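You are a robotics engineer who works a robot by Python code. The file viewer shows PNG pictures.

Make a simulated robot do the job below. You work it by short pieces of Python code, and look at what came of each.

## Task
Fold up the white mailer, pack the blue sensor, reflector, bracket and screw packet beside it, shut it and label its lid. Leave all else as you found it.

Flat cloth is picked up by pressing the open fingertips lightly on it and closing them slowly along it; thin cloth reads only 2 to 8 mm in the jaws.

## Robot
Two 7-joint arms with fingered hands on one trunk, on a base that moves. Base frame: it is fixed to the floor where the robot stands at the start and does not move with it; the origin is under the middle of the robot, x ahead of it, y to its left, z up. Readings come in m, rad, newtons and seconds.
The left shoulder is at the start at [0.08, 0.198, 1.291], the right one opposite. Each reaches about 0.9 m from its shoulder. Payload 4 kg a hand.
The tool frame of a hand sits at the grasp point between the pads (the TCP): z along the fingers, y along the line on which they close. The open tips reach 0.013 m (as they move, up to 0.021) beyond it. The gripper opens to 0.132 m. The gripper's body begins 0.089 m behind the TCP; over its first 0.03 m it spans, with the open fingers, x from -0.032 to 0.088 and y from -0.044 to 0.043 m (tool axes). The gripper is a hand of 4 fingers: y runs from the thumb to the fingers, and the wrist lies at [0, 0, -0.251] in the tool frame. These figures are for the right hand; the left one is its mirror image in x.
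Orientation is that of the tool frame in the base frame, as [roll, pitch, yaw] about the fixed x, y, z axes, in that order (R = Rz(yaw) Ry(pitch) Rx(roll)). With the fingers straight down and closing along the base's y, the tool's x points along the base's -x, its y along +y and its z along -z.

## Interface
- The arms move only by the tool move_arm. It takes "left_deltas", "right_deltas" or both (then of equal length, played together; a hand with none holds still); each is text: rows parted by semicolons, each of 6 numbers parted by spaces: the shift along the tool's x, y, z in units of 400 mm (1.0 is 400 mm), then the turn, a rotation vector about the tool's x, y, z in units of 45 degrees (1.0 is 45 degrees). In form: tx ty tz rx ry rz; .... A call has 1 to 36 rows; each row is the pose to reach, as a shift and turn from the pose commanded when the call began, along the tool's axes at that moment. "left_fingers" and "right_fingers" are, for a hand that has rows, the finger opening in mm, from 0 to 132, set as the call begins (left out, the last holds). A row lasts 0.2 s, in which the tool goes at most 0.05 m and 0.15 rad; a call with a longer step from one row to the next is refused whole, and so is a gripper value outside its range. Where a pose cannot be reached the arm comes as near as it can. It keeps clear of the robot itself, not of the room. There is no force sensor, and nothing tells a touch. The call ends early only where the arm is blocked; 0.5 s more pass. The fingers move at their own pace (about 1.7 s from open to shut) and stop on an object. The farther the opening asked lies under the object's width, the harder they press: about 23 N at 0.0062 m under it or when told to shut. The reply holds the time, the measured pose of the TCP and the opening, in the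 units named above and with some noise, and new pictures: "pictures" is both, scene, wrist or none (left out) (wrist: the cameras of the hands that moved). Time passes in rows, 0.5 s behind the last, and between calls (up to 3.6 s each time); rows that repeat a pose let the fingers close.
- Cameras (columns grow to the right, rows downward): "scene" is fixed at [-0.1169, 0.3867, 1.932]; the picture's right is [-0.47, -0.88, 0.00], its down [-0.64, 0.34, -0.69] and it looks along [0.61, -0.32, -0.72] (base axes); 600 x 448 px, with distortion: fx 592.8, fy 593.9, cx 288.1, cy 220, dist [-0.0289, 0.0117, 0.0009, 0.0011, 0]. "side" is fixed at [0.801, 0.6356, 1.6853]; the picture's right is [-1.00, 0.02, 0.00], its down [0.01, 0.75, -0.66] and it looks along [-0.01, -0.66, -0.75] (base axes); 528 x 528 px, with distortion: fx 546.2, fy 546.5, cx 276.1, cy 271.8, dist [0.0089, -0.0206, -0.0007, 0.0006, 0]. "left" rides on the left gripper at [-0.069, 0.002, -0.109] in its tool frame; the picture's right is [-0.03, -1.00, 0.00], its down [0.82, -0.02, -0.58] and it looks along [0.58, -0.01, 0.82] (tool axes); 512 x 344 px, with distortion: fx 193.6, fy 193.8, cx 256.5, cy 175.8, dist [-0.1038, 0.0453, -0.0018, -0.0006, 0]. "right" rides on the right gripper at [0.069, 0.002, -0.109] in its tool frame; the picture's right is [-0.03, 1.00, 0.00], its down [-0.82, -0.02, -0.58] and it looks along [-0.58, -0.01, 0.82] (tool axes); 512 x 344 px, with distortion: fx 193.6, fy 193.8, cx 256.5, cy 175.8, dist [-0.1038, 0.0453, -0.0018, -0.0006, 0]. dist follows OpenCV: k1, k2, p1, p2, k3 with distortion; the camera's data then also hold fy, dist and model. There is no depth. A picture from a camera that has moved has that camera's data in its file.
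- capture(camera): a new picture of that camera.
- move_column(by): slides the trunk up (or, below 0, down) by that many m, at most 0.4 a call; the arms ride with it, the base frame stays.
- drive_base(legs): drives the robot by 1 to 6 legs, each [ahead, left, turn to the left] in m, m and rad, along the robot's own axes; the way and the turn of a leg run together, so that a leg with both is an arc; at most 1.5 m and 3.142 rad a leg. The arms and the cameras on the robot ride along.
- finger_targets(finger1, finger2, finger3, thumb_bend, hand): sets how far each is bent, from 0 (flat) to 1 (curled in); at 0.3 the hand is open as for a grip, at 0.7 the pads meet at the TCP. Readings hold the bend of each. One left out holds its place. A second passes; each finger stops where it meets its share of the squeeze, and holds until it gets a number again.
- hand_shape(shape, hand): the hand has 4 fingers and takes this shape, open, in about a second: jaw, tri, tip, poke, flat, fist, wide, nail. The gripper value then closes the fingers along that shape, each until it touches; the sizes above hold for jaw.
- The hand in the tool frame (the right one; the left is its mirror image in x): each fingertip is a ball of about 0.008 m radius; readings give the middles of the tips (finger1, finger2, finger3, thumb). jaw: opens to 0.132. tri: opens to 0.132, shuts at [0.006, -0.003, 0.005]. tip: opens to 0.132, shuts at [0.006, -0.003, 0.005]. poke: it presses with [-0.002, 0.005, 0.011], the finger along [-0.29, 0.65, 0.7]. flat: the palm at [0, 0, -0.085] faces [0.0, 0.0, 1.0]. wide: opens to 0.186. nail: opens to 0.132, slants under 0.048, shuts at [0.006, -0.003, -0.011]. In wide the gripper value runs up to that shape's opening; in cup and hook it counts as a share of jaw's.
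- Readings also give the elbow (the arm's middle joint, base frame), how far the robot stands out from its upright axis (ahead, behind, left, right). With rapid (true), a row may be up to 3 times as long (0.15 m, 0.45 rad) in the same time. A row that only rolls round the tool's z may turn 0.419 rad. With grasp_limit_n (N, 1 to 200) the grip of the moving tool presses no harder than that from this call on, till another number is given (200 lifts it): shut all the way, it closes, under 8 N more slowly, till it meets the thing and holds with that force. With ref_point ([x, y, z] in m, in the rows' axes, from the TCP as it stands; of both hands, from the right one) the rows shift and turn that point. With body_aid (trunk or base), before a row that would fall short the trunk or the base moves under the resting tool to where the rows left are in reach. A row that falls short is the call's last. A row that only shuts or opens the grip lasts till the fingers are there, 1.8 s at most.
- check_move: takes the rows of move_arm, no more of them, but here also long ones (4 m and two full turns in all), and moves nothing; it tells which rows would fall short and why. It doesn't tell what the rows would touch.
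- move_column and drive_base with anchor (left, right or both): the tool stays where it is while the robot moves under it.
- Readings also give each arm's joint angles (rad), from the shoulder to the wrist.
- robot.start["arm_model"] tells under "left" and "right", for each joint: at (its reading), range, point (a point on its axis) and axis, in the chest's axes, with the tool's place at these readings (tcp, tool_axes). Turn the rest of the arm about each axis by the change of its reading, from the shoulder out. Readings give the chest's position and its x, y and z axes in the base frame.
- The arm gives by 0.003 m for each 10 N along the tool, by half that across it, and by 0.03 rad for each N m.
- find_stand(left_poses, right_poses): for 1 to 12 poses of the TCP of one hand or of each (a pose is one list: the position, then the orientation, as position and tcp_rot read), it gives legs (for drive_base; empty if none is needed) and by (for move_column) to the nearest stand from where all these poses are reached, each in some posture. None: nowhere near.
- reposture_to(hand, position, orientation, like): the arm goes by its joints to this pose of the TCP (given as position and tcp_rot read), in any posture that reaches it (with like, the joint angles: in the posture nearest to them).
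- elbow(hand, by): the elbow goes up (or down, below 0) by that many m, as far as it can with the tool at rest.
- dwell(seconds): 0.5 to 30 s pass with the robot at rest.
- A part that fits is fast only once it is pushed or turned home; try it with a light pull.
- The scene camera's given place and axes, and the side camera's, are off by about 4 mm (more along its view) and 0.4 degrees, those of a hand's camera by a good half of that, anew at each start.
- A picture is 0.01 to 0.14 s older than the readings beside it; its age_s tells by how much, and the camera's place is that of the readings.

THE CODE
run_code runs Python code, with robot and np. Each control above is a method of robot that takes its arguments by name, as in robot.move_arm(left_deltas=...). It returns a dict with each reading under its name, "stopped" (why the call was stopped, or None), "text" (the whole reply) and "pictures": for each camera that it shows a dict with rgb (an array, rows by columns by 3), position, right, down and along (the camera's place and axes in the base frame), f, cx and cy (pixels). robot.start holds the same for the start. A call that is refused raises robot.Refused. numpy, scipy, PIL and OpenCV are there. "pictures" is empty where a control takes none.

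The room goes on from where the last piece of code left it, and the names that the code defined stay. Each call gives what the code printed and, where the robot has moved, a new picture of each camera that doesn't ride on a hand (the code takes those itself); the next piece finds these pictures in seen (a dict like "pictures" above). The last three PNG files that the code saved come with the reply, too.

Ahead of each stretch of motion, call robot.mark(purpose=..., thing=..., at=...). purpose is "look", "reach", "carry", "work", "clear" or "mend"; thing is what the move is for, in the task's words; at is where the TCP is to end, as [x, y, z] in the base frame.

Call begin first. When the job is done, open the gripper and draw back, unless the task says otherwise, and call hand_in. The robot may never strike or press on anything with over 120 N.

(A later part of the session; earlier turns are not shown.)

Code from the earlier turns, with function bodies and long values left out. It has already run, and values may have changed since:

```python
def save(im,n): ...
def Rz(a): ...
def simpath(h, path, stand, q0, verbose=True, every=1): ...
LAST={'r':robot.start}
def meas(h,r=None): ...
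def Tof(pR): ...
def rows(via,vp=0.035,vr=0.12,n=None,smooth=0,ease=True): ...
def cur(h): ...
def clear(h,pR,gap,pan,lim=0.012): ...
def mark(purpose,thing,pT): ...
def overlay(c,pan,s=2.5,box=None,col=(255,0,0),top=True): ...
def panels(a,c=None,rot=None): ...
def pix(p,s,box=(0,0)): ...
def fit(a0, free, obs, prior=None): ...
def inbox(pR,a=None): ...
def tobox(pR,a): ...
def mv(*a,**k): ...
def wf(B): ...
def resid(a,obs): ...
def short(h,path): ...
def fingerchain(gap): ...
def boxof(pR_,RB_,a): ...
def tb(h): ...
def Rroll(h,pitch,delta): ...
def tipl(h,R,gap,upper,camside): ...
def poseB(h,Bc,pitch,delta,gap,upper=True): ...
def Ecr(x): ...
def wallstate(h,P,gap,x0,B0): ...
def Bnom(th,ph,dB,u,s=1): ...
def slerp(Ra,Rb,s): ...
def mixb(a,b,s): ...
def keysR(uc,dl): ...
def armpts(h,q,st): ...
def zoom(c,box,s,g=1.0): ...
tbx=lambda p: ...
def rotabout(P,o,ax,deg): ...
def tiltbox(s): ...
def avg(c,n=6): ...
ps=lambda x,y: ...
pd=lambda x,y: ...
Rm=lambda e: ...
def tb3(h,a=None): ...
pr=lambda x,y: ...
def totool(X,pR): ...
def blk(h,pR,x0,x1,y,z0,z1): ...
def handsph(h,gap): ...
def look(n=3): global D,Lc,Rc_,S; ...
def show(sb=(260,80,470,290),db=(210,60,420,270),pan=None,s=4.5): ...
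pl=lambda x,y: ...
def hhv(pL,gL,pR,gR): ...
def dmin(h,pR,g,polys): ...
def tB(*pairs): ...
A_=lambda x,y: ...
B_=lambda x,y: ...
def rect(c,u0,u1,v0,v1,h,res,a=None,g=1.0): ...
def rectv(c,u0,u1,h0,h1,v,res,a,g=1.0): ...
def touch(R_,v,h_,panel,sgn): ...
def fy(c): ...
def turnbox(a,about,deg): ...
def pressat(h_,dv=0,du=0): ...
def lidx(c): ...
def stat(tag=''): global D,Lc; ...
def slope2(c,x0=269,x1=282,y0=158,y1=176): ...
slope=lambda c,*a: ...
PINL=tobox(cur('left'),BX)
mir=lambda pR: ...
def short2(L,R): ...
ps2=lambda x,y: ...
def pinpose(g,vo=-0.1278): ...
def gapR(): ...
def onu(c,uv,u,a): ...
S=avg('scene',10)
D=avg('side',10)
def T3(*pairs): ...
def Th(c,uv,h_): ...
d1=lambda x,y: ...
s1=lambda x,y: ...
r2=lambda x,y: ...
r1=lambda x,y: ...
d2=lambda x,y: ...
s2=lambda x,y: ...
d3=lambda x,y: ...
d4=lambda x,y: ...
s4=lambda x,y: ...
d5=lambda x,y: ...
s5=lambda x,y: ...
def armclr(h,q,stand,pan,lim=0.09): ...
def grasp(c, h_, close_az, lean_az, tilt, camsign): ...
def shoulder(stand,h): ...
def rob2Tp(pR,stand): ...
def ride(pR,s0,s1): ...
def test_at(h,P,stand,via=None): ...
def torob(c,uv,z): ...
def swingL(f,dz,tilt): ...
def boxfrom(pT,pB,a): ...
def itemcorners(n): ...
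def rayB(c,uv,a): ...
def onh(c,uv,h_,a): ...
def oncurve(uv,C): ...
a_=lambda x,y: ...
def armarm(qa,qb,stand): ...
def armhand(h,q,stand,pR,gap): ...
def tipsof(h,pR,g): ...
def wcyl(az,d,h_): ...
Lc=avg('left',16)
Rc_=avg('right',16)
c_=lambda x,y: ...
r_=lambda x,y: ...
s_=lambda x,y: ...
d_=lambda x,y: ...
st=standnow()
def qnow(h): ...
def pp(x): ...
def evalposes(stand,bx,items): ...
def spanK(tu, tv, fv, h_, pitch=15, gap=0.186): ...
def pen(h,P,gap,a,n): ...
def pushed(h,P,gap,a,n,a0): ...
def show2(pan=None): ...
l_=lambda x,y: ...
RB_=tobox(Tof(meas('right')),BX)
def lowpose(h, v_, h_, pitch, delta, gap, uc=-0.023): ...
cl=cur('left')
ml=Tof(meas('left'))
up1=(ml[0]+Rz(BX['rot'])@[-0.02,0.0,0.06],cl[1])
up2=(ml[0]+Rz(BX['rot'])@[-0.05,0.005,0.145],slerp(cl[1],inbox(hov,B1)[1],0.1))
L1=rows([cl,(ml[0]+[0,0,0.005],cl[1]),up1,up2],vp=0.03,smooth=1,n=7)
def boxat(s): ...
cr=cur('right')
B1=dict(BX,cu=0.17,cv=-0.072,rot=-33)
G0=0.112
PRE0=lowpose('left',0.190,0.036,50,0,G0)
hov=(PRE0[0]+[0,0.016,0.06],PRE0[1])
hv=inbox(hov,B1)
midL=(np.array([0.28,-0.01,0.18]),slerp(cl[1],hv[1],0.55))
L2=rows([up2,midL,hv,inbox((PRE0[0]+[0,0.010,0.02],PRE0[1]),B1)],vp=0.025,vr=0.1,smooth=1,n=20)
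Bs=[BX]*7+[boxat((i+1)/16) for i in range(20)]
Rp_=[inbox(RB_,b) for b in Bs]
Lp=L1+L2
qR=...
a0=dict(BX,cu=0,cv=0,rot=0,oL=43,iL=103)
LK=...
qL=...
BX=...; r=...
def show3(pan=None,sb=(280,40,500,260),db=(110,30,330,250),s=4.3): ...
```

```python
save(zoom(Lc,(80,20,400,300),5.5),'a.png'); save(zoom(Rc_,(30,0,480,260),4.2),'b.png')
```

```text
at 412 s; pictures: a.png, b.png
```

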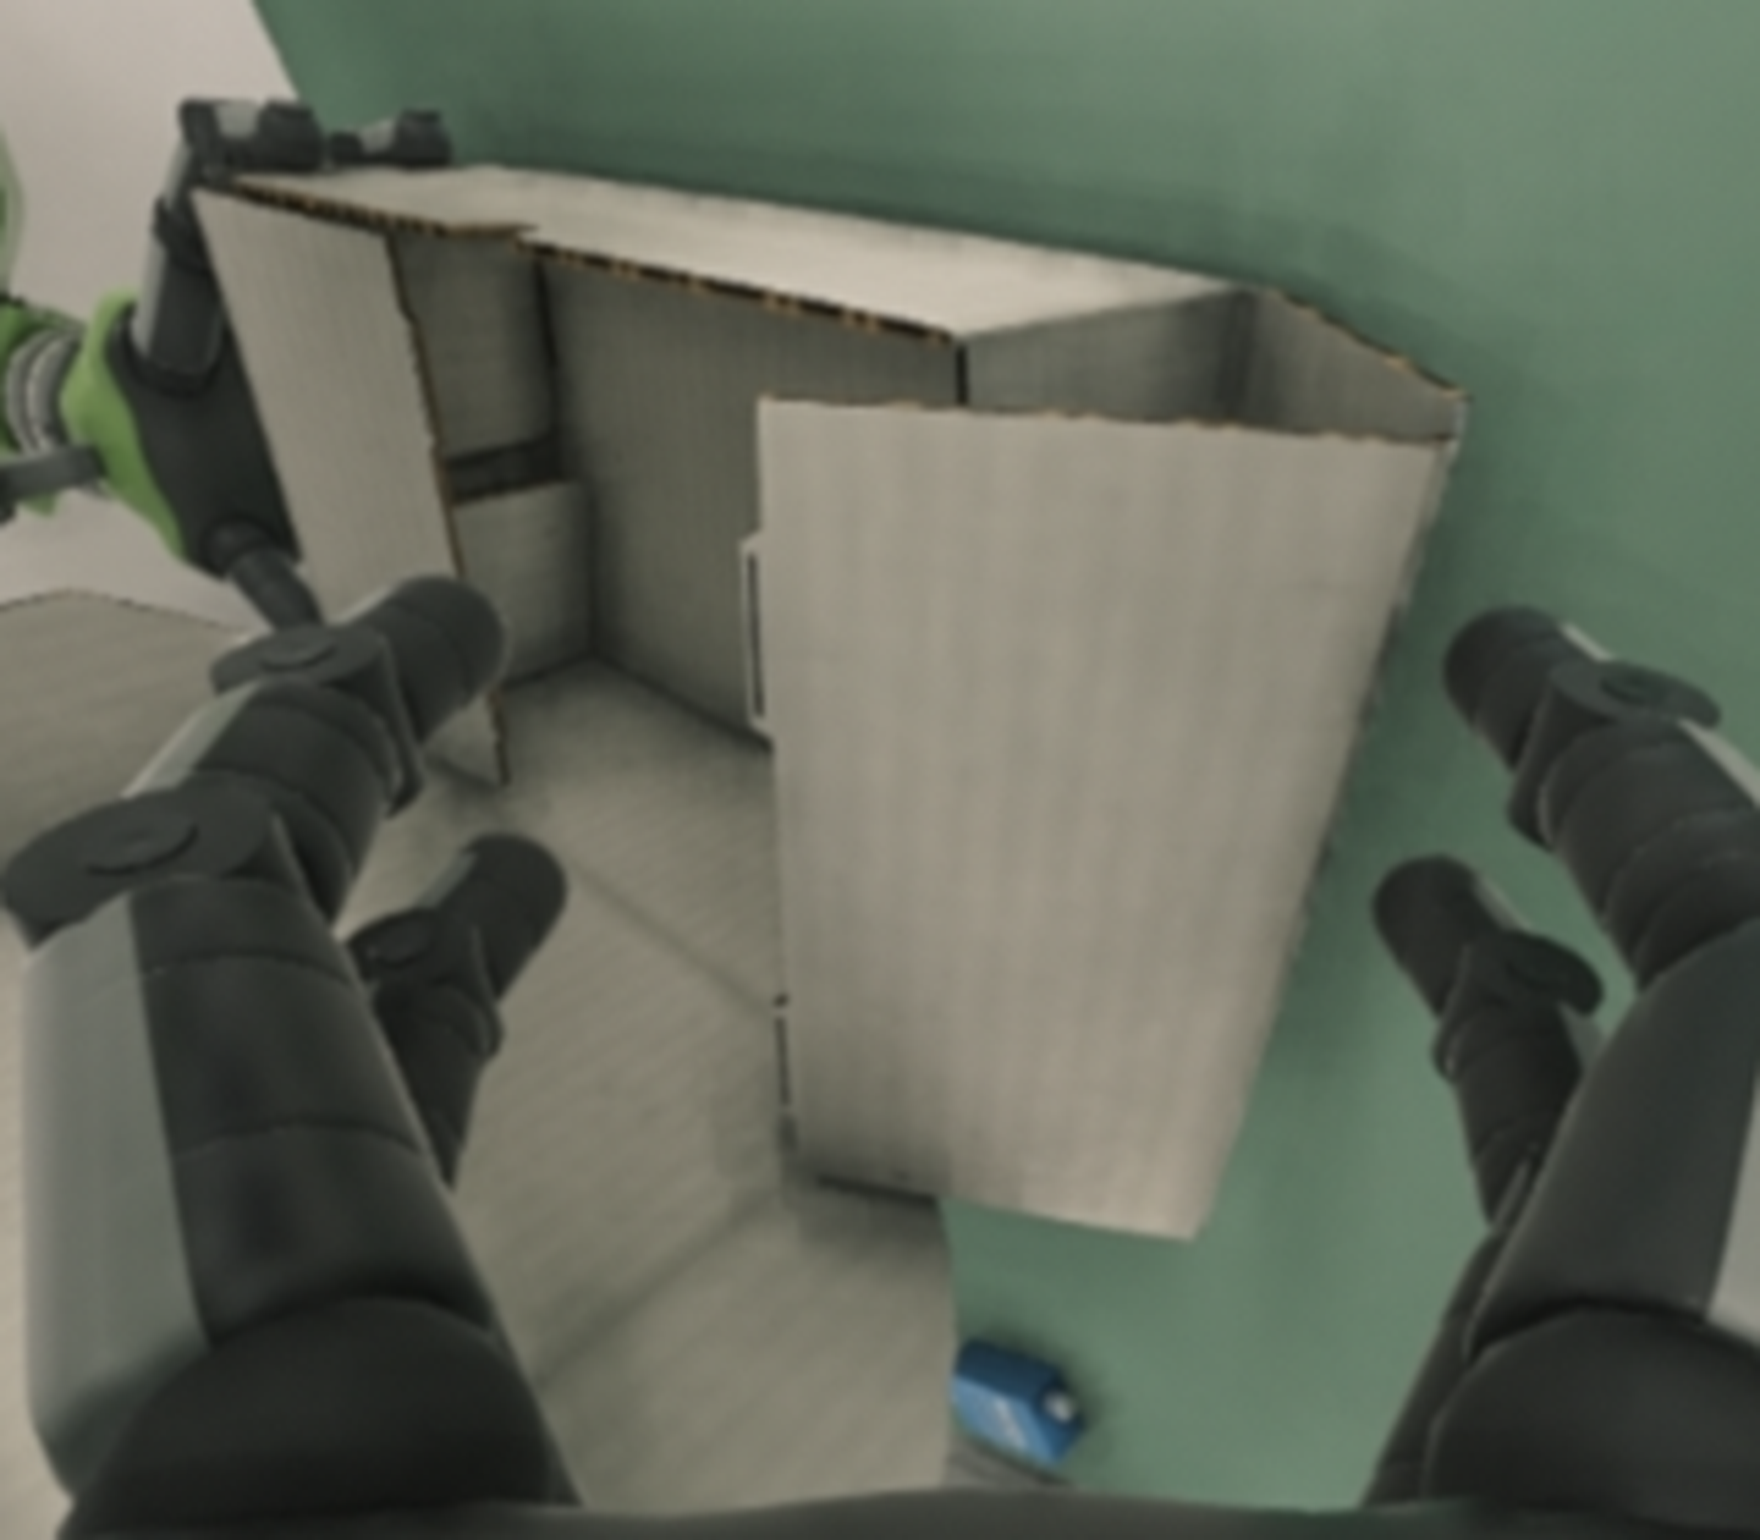

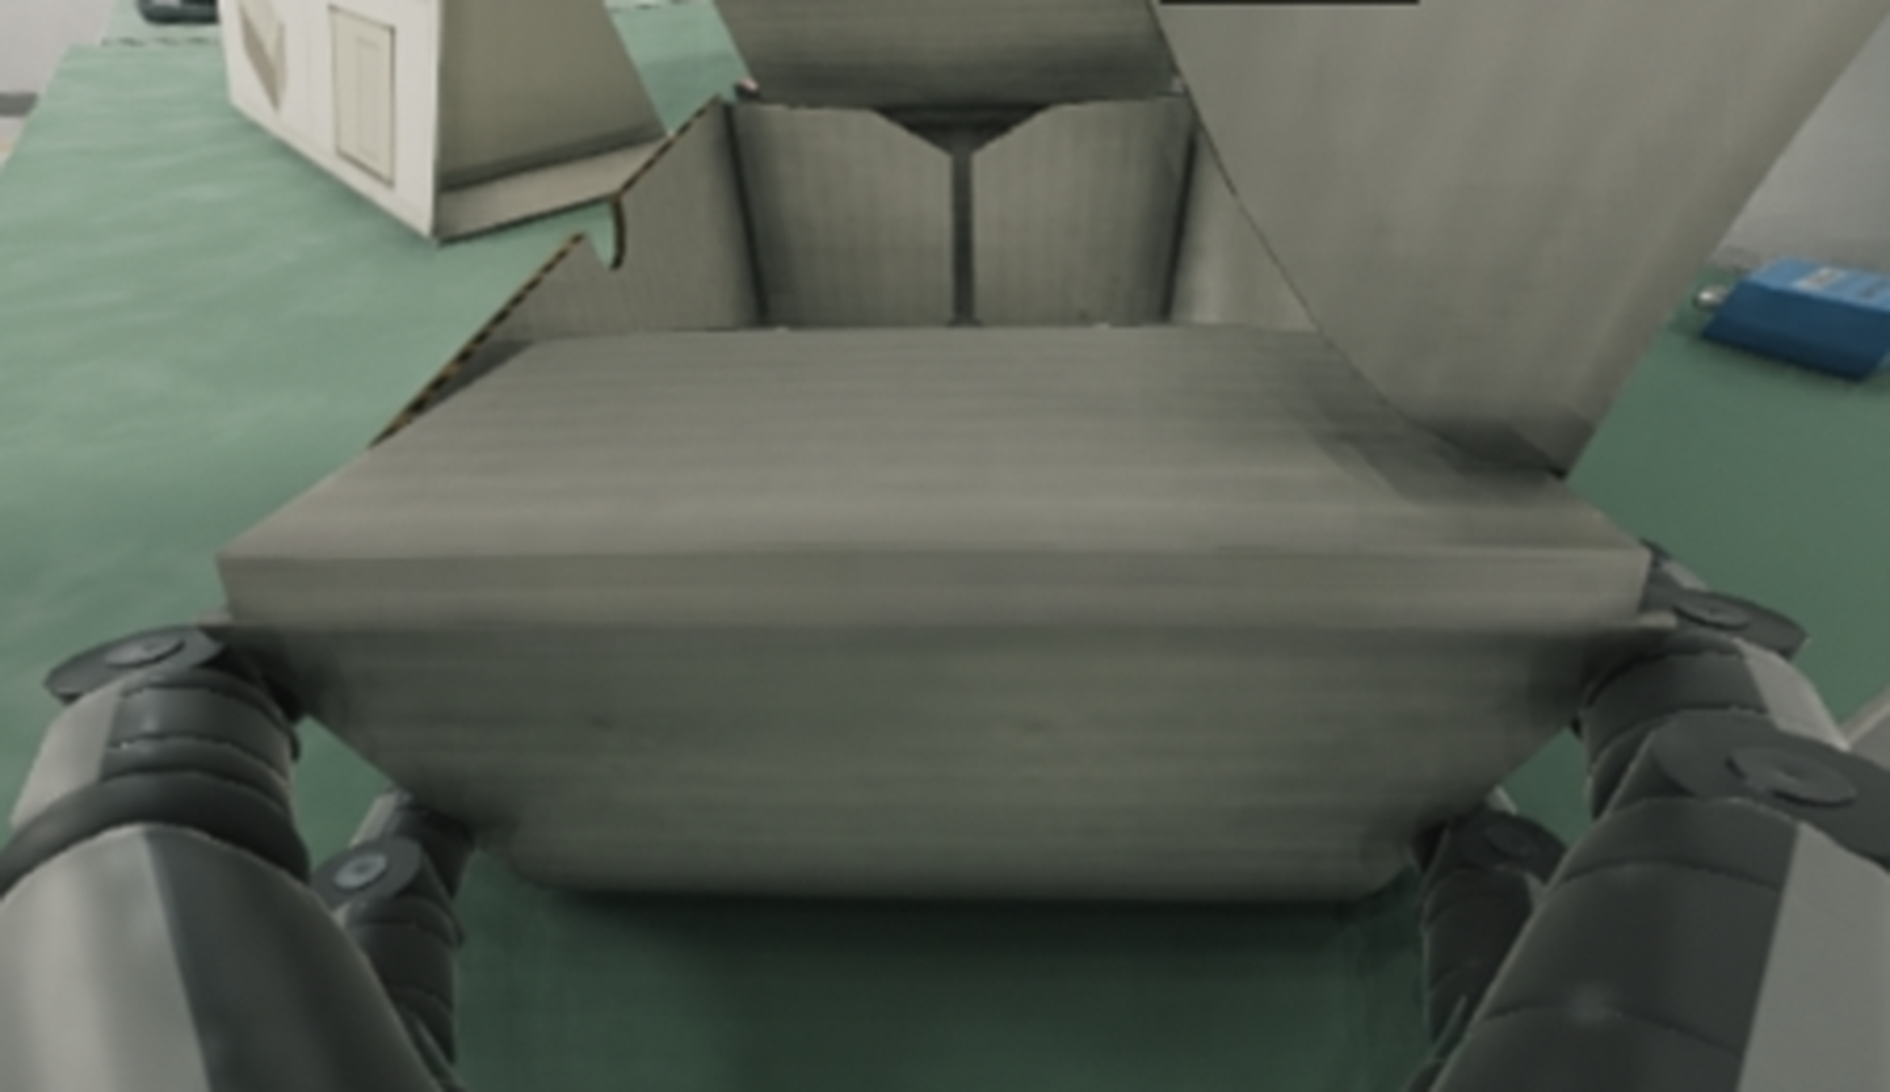

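```python
l_=lambda x,y:pix((x,y),5.5,(80,20)); r_=lambda x,y:pix((x,y),4.2,(30,0)); s_=lambda x,y:pix((x,y),4.3,(280,40)); d_=lambda x,y:pix((x-946,y),4.3,(110,30))
obs=[(Lc,l_(960,338),'F',(-0.156,0.115)),(Lc,l_(228,182),'F',(-0.156,-0.115)),(Lc,l_(1262,290),'base',(-0.0775,0.1175)),(Lc,l_(495,167),'base',(-0.0785,-0.116)),
(Lc,l_(1470,398),'oL',(-0.0775,0.197)),(Lc,l_(1450,442),'iL',(-0.075,0.204)),(Lc,l_(760,397),'iL',(-0.071,0.282)),(Lc,l_(1195,1240),'iL',(0.075,0.204)),(Lc,l_(800,1175),'iL',(0.071,0.282)),
(Lc,l_(503,783),'iR',(0.071,-0.282)),(Lc,l_(388,238),'iR',(-0.071,-0.282)),
(Rc_,r_(200,625),'oR',(-0.0775,-0.197)),(Rc_,r_(1675,622),'oR',(0.0775,-0.197)),(Rc_,r_(718,97),'F',(-0.156,0.115)),(Rc_,r_(1565,475),'lid',(0.156,-0.108)),
(S,s_(187,215),'lid',(0.304,0.108)),(S,s_(552,203),'lid',(0.304,-0.108)),(D,d_(1470,168),'lid',(0.304,-0.108)),(D,d_(1258,378),'lid',(0.304,0.108)),(S,s_(300,413),'B',(0.156,0.1),(0.156,-0.1)),(S,s_(400,500),'base',(0.076,0.1,0.001),(0.076,-0.1,0.001))]
a=fit(dict(BX,B=90,F=90,lid=0),['cu','cv','rot','F','B','lid','oL','iL','oR','iR'],obs); print([x[2] for x in resid(a,obs)])
print(Rz(-BX['rot'])@[a['cu']-BX['cu'],a['cv']-BX['cv'],0])
BX=a; show3(panels(BX)); print(tb3('right'),tb3('left'))
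```

```text
{'cu': (0.1768, 0.0006), 'cv': (-0.0672, 0.0007), 'rot': (-35.3838, 0.1785), 'F': (90.2761, 0.7055), 'B': (89.9222, 1.1871), 'lid': (2.7191, 1.85), 'oL': (42.6955, 0.6669), 'iL': (104.2149, 1.165), 'oR': (77.1284, 0.8445), 'iR': (112.6642, 1.2313)} rms 1.12 max 3.78
[np.float64(3.7), np.float64(2.2), np.float64(2.8), np.float64(5.3), np.float64(1.6), np.float64(0.8), np.float64(0.9), np.float64(0.2), np.float64(0.7), np.float64(0.8), np.float64(1.5), np.float64(4.7), np.float64(2.1), np.float64(3.0), np.float64(2.2), np.float64(4.2), np.float64(4.3), np.float64(3.1), np.float64(4.5), np.float64(9.5), np.float64(6.5)]
[0.0031 0.0077 0.    ]
[[ 0.0912 -0.1075  0.0606]
 [ 0.0802 -0.1117  0.0243]
 [-0.086  -0.1205  0.025 ]
 [-0.0856 -0.1153  0.0612]] [[-0.0471  0.0908  0.1382]
 [-0.0115  0.0922  0.138 ]
 [-0.0152  0.1899  0.0559]
 [-0.0521  0.188   0.055 ]]
at 412 s; pictures: a.png, b.png
```

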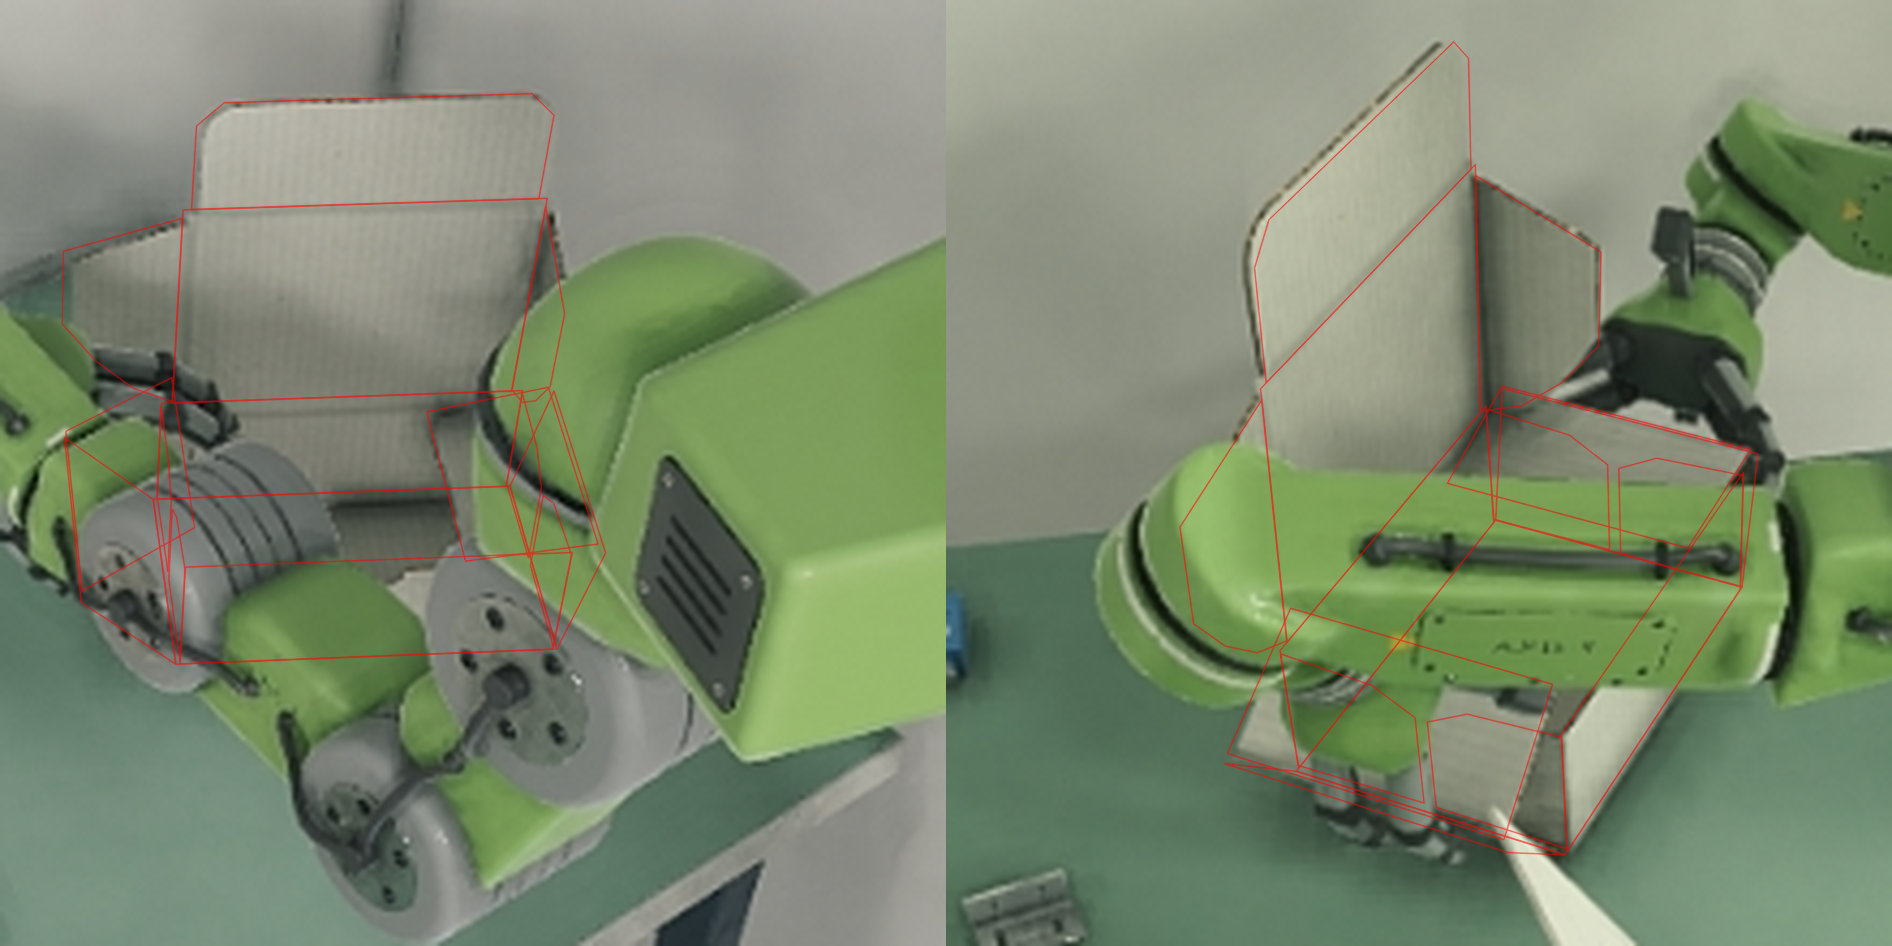

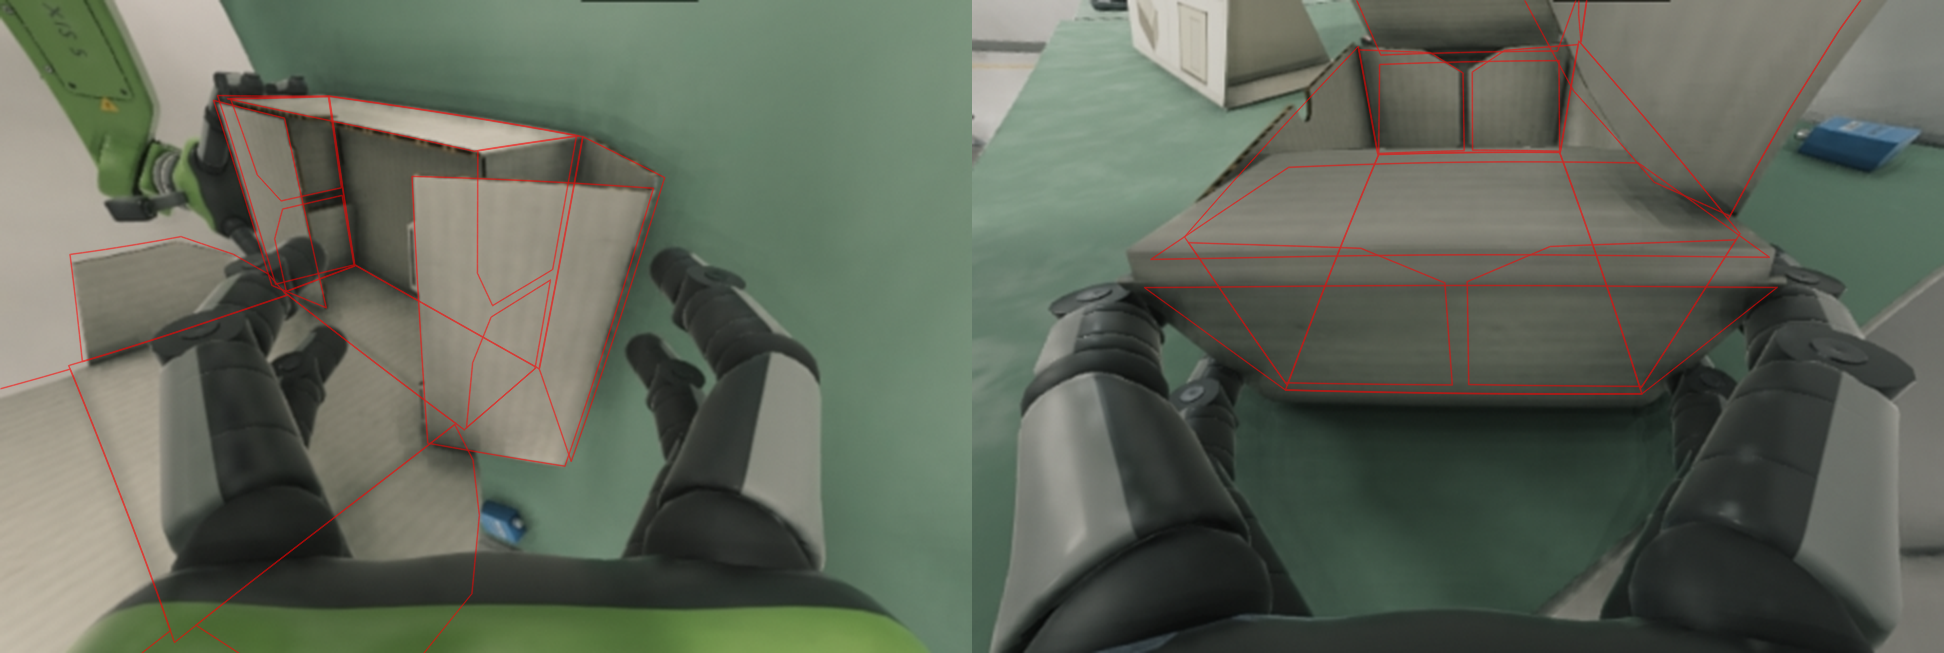

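```python
a=fit(BX,['cu','cv','rot','F','B','lid','oL','iL','oR','iR','rx','ry','dz'],obs)
LK=[lowpose('left',0.186,0.036,50,0,G0),lowpose('left',0.165,0.031,50,0,G0),lowpose('left',0.147,0.038,50,0,G0),lowpose('left',0.1275,0.046,52,2,G0)]
PA=rows([cur('left')]+[inbox(x) for x in LK],vp=0.013,vr=0.05,smooth=1)
print(short('left',PA))
mark('work','white mailer: roll the left side wall in',inbox(PINL)[0])
r=mv(L=PA)
look(3); show3(panels(dict(BX,oL=90))); print(tb3('left'),tb3('right'),r['right_opening'])
```

```text
{'cu': (0.1765, 0.0006), 'cv': (-0.0676, 0.0009), 'rot': (-35.4637, 0.1866), 'F': (90.1055, 0.7241), 'B': (90.1383, 1.196), 'lid': (2.7577, 1.9089), 'oL': (43.0491, 0.7035), 'iL': (103.8112, 1.3353), 'oR': (76.6475, 0.9143), 'iR': (113.7243, 1.4509), 'rx': (-0.4357, 0.2369), 'ry': (0.1444, 0.3252), 'dz': (0.0003, 0.0006)} rms 1.07 max 3.72
every row is in reach
TEXT ["left joints allow a turn about the tool's z of: [2.443, -3.84]"]
rows 9 clock 414.7
left T [0.2029 0.01   0.0904] err mm [-1.4 -1.6  1.1] deg [0.2 0.1 0.1] open 0.1122 q [0.194, 0.225, 1.133, 0.438, 1.765, -2.641, -0.695]
[[-0.041   0.0242  0.1256]
 [-0.0055  0.0248  0.1264]
 [-0.0059  0.1264  0.0466]
 [-0.0421  0.1258  0.0463]] [[ 0.0926 -0.1091  0.0603]
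 [ 0.0817 -0.1134  0.024 ]
 [-0.0845 -0.1223  0.0246]
 [-0.0841 -0.1171  0.0608]] 0.167
at 415 s; pictures: scene, side, a.png, b.png
```

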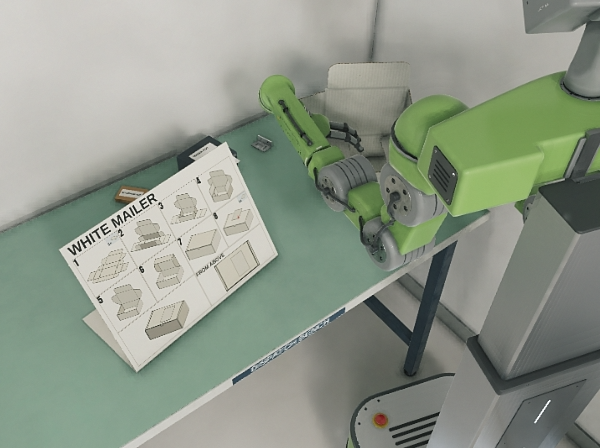

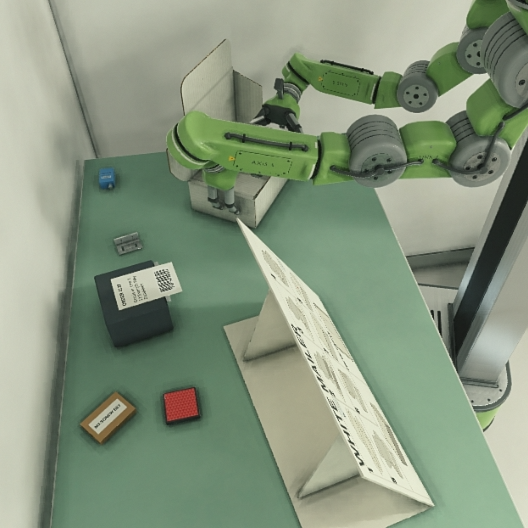

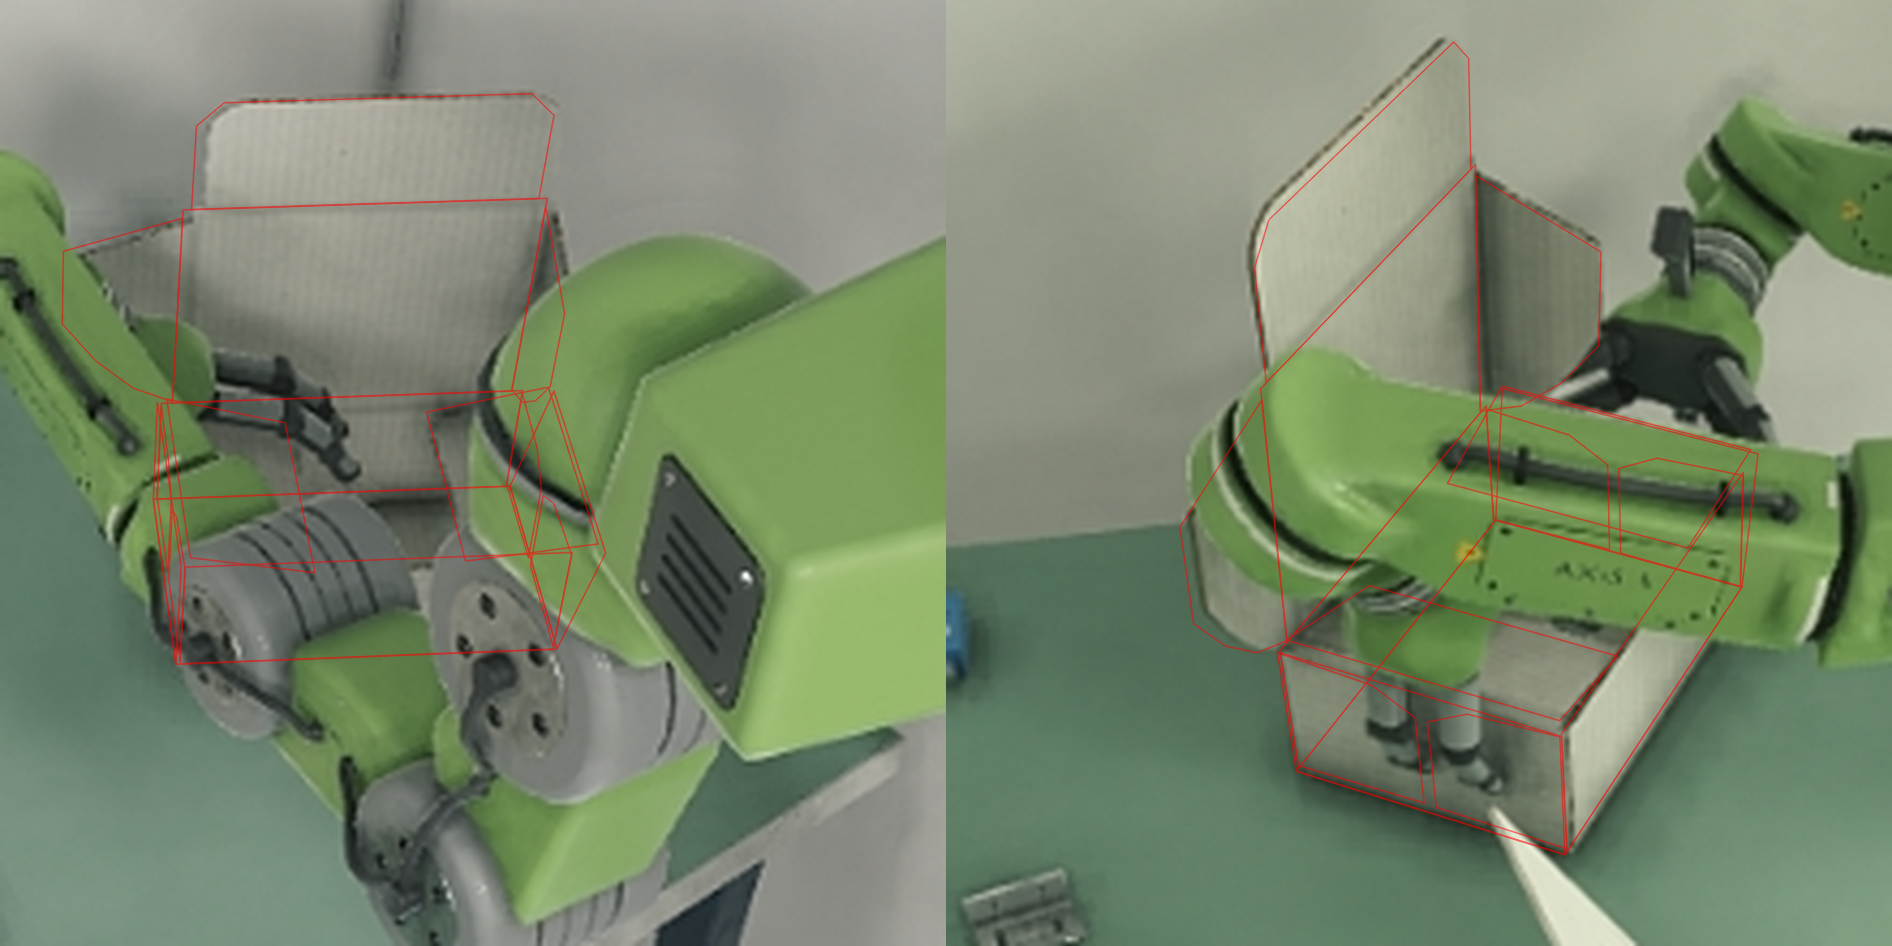

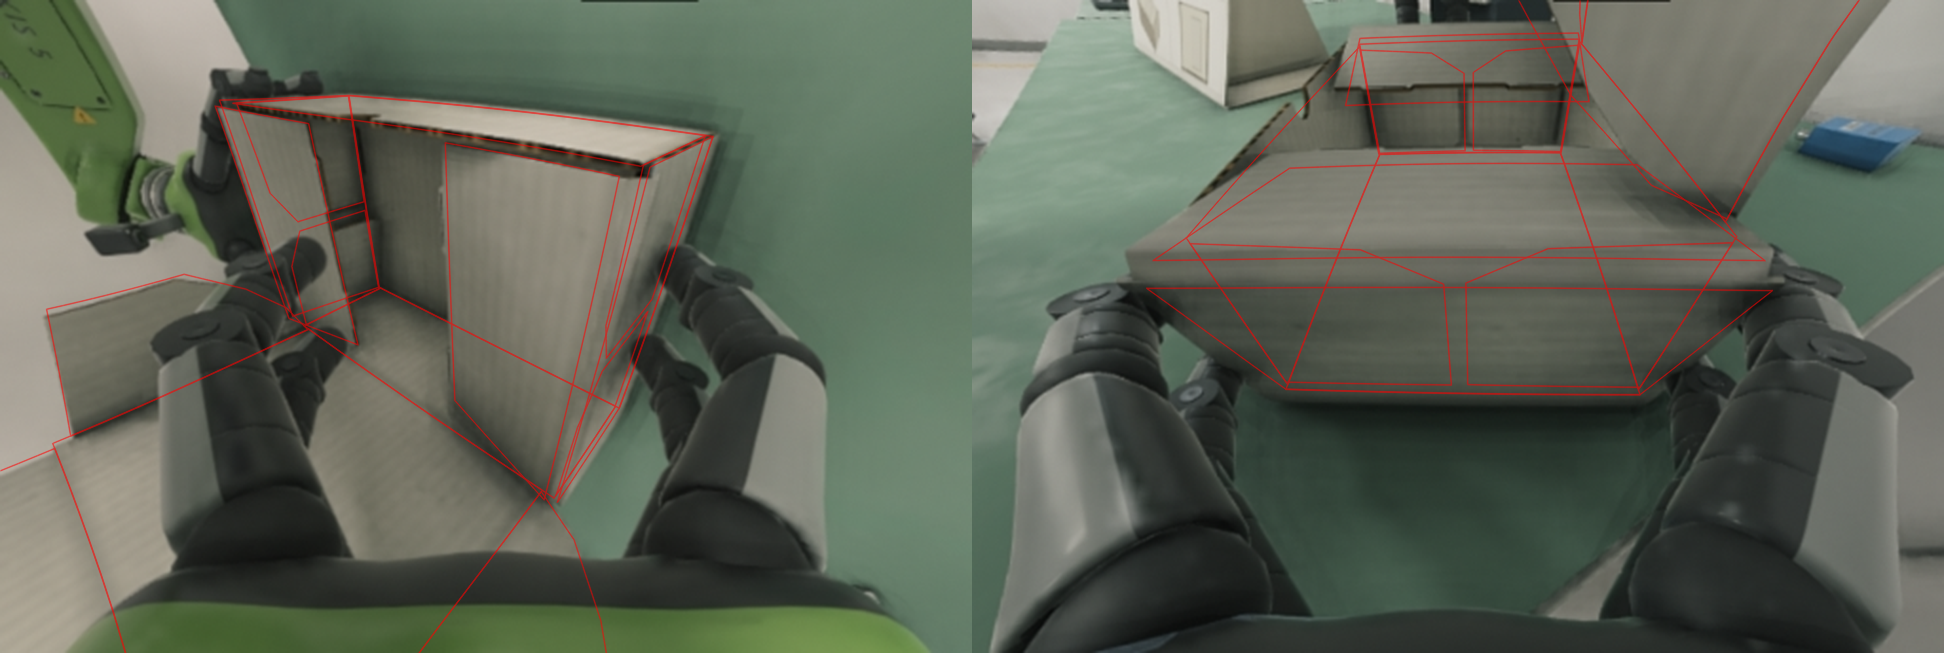

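```python
def gapH(h):
    T=np.array(LAST['r'][h+'_fingertips']); return abs(T[:2,1].mean()-T[2:,1].mean())-0.016
K8=lowpose('left',0.1285,0.046,54,3,0.06)
PA=rows([cur('left'),inbox(K8)],n=3,ease=False)
r=mv(L=PA+[PA[-1]],lf=60); print(tb3('left'),gapH('left'))
if gapH('left')<0.066:
    K10=lowpose('left',0.1278,0.046,73,6,0.06)
    PA=rows([cur('left'),inbox(lowpose('left',0.1278,0.046,63,5,0.06)),inbox(K10)],vp=0.012,vr=0.08)
    r=mv(L=PA); print(tb3('left'),gapH('left'))
look(3); show3(panels(dict(BX,oL=90,iL=115))); print(tb3('right'),r['right_opening'])
```

```text
TEXT ["left joints allow a turn about the tool's z of: [2.443, -4.014]"]
rows 4 clock 416.0
left T [0.2191 0.0332 0.0724] err mm [3.  4.8 0. ] deg [ 1.6 -0.8  0.1] open 0.0653 q [0.22, 0.244, 1.056, 0.499, 1.679, -2.613, -0.763]
[[-0.0417  0.0901  0.0818]
 [-0.0057  0.0939  0.0819]
 [-0.006   0.1427  0.0423]
 [-0.0426  0.1402  0.0421]] 0.04719999999999999
TEXT ["left joints allow a turn about the tool's z of: [2.443, -4.014]"]
rows 6 clock 417.7
left T [0.2111 0.0207 0.0627] err mm [-0.3 -1.4  0.8] deg [0.4 0.1 0.3] open 0.0677 q [0.077, 0.052, 1.103, 0.81, 1.34, -2.531, -0.756]
[[-0.0404  0.0609  0.0651]
 [-0.0045  0.0646  0.0692]
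 [-0.0043  0.1357  0.0452]
 [-0.0408  0.1339  0.0415]] 0.05985
[[ 0.0928 -0.1082  0.0606]
 [ 0.0825 -0.1135  0.0246]
 [-0.0836 -0.1231  0.0253]
 [-0.084  -0.1168  0.0627]] 0.1668
at 419 s; pictures: scene, side, a.png, b.png
```

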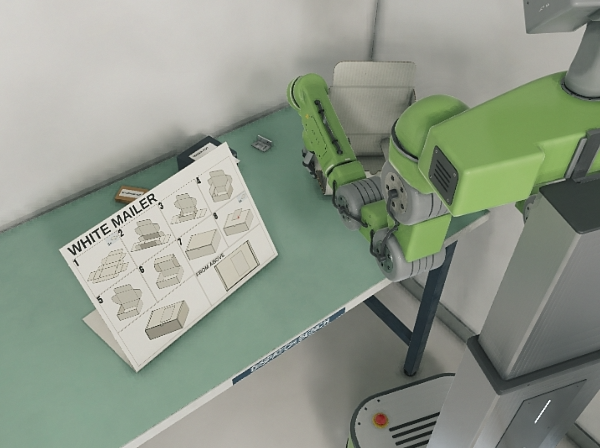

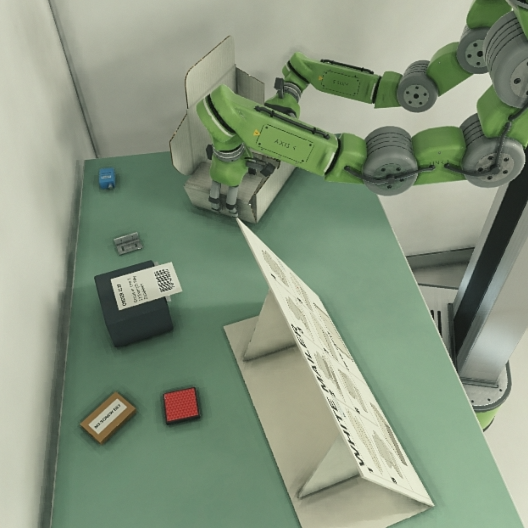

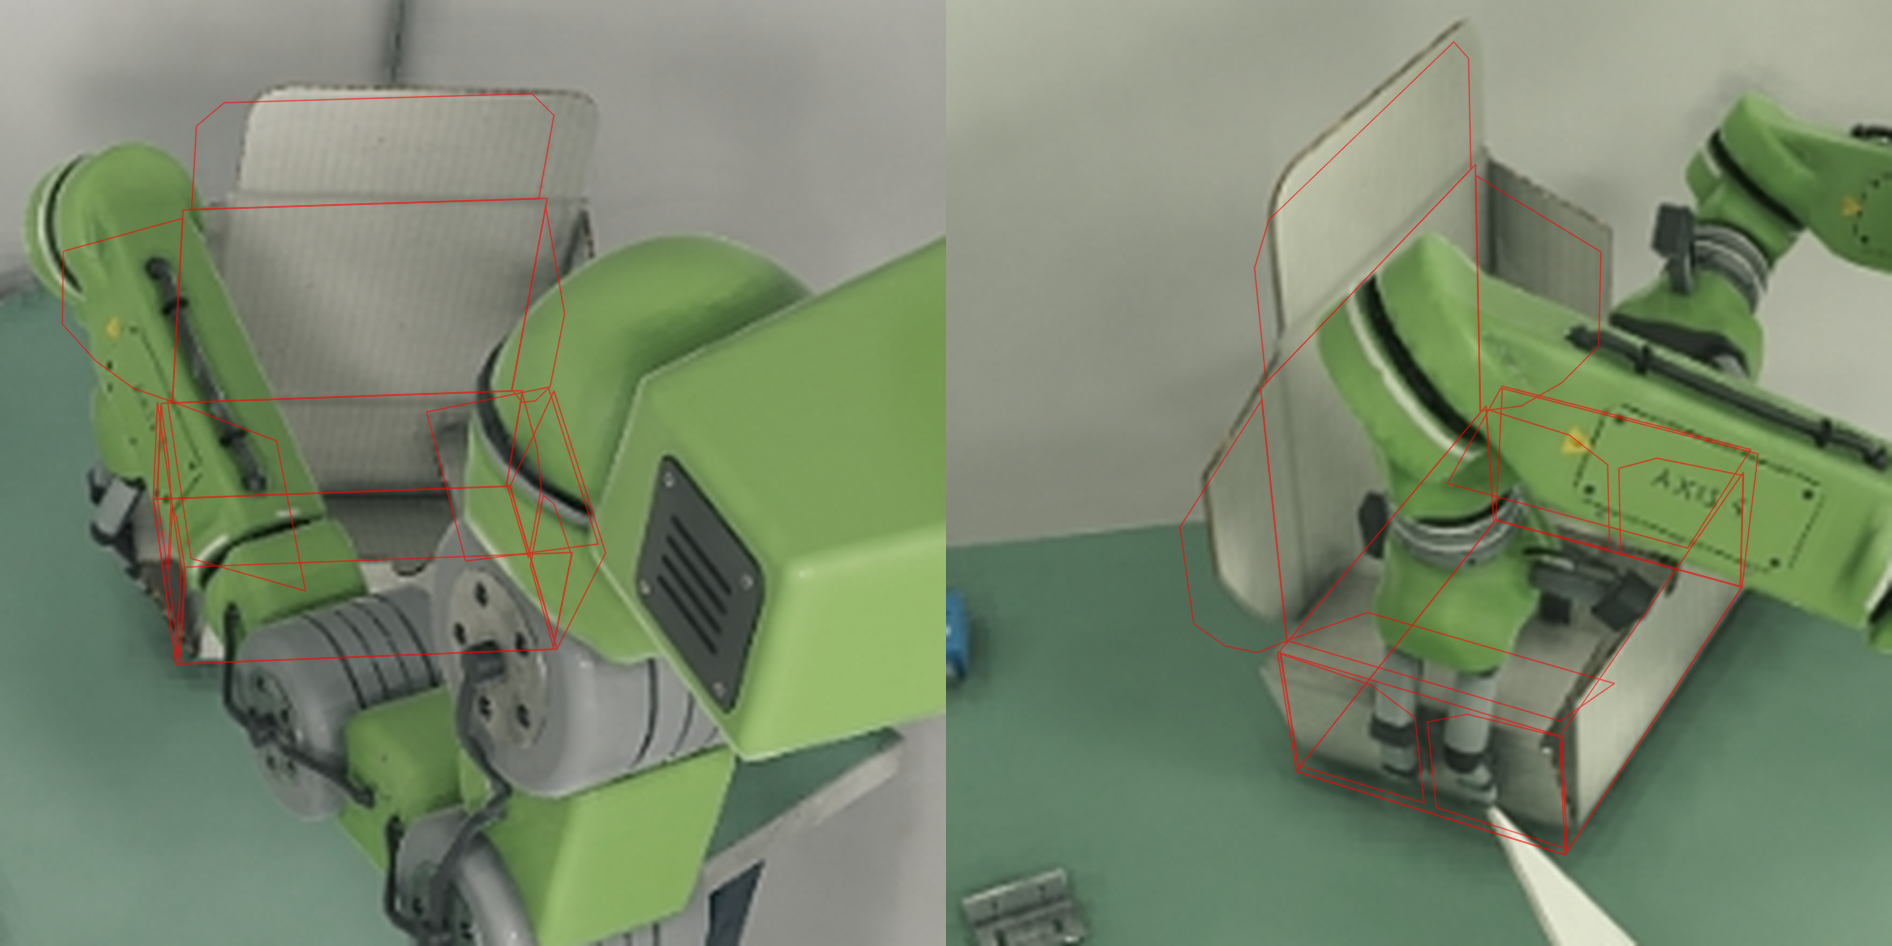

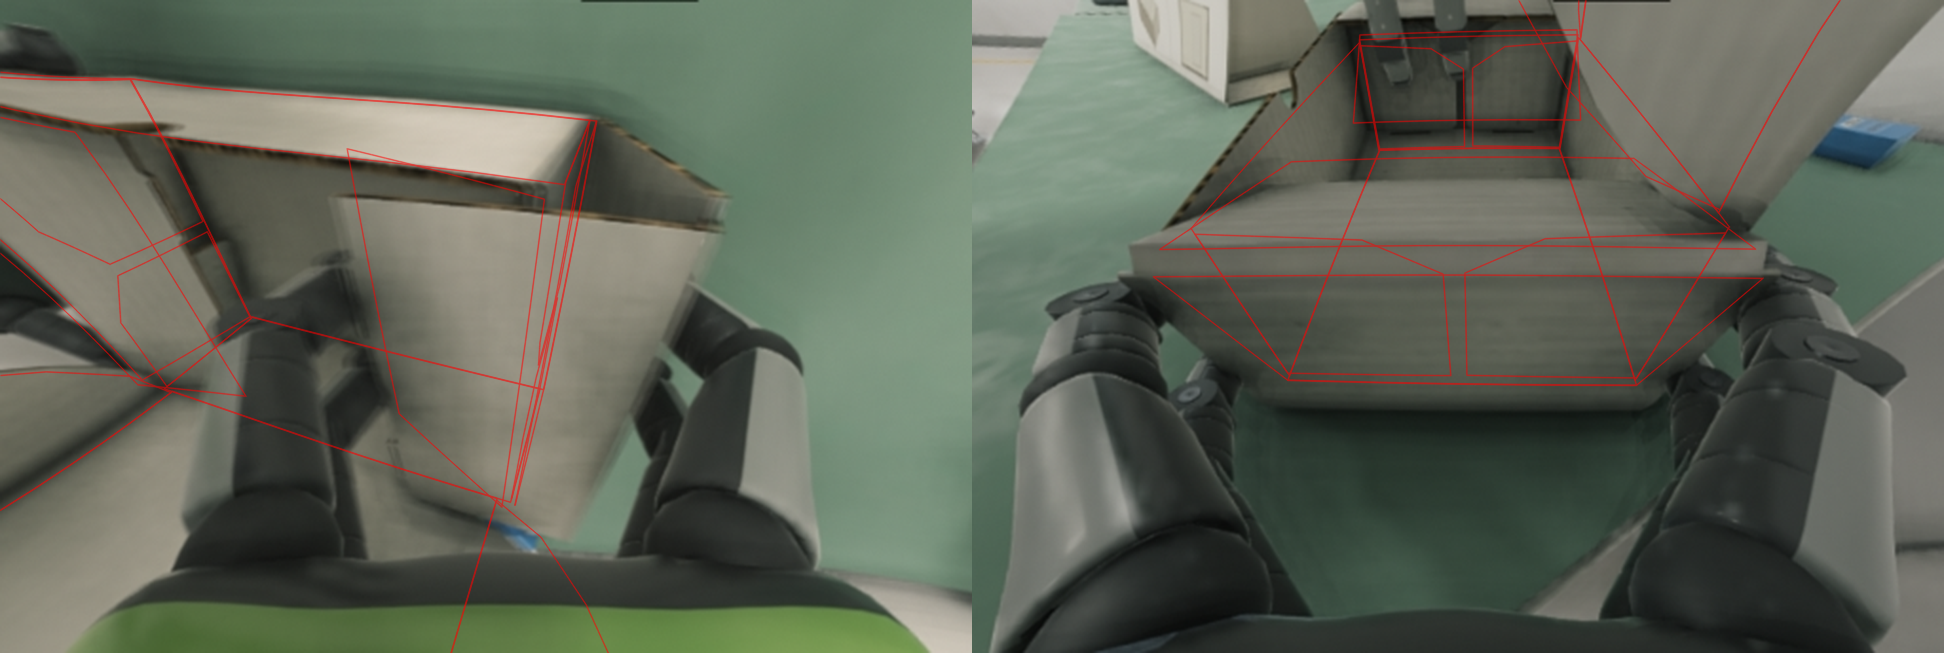

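```python
look(3); save(np.hstack([zoom(Lc,(60,0,460,344),2.6),zoom(Rc_,(150,0,370,190),344*2.6/190)[:int(344*2.6)]]) if False else zoom(Lc,(0,0,512,344),3.4),'a.png'); save(zoom(Rc_,(130,0,380,150),7),'b.png'); save(zoom(D,(150,120,320,250),9),'c.png')
```

```text
at 420 s; pictures: a.png, b.png, c.png
```

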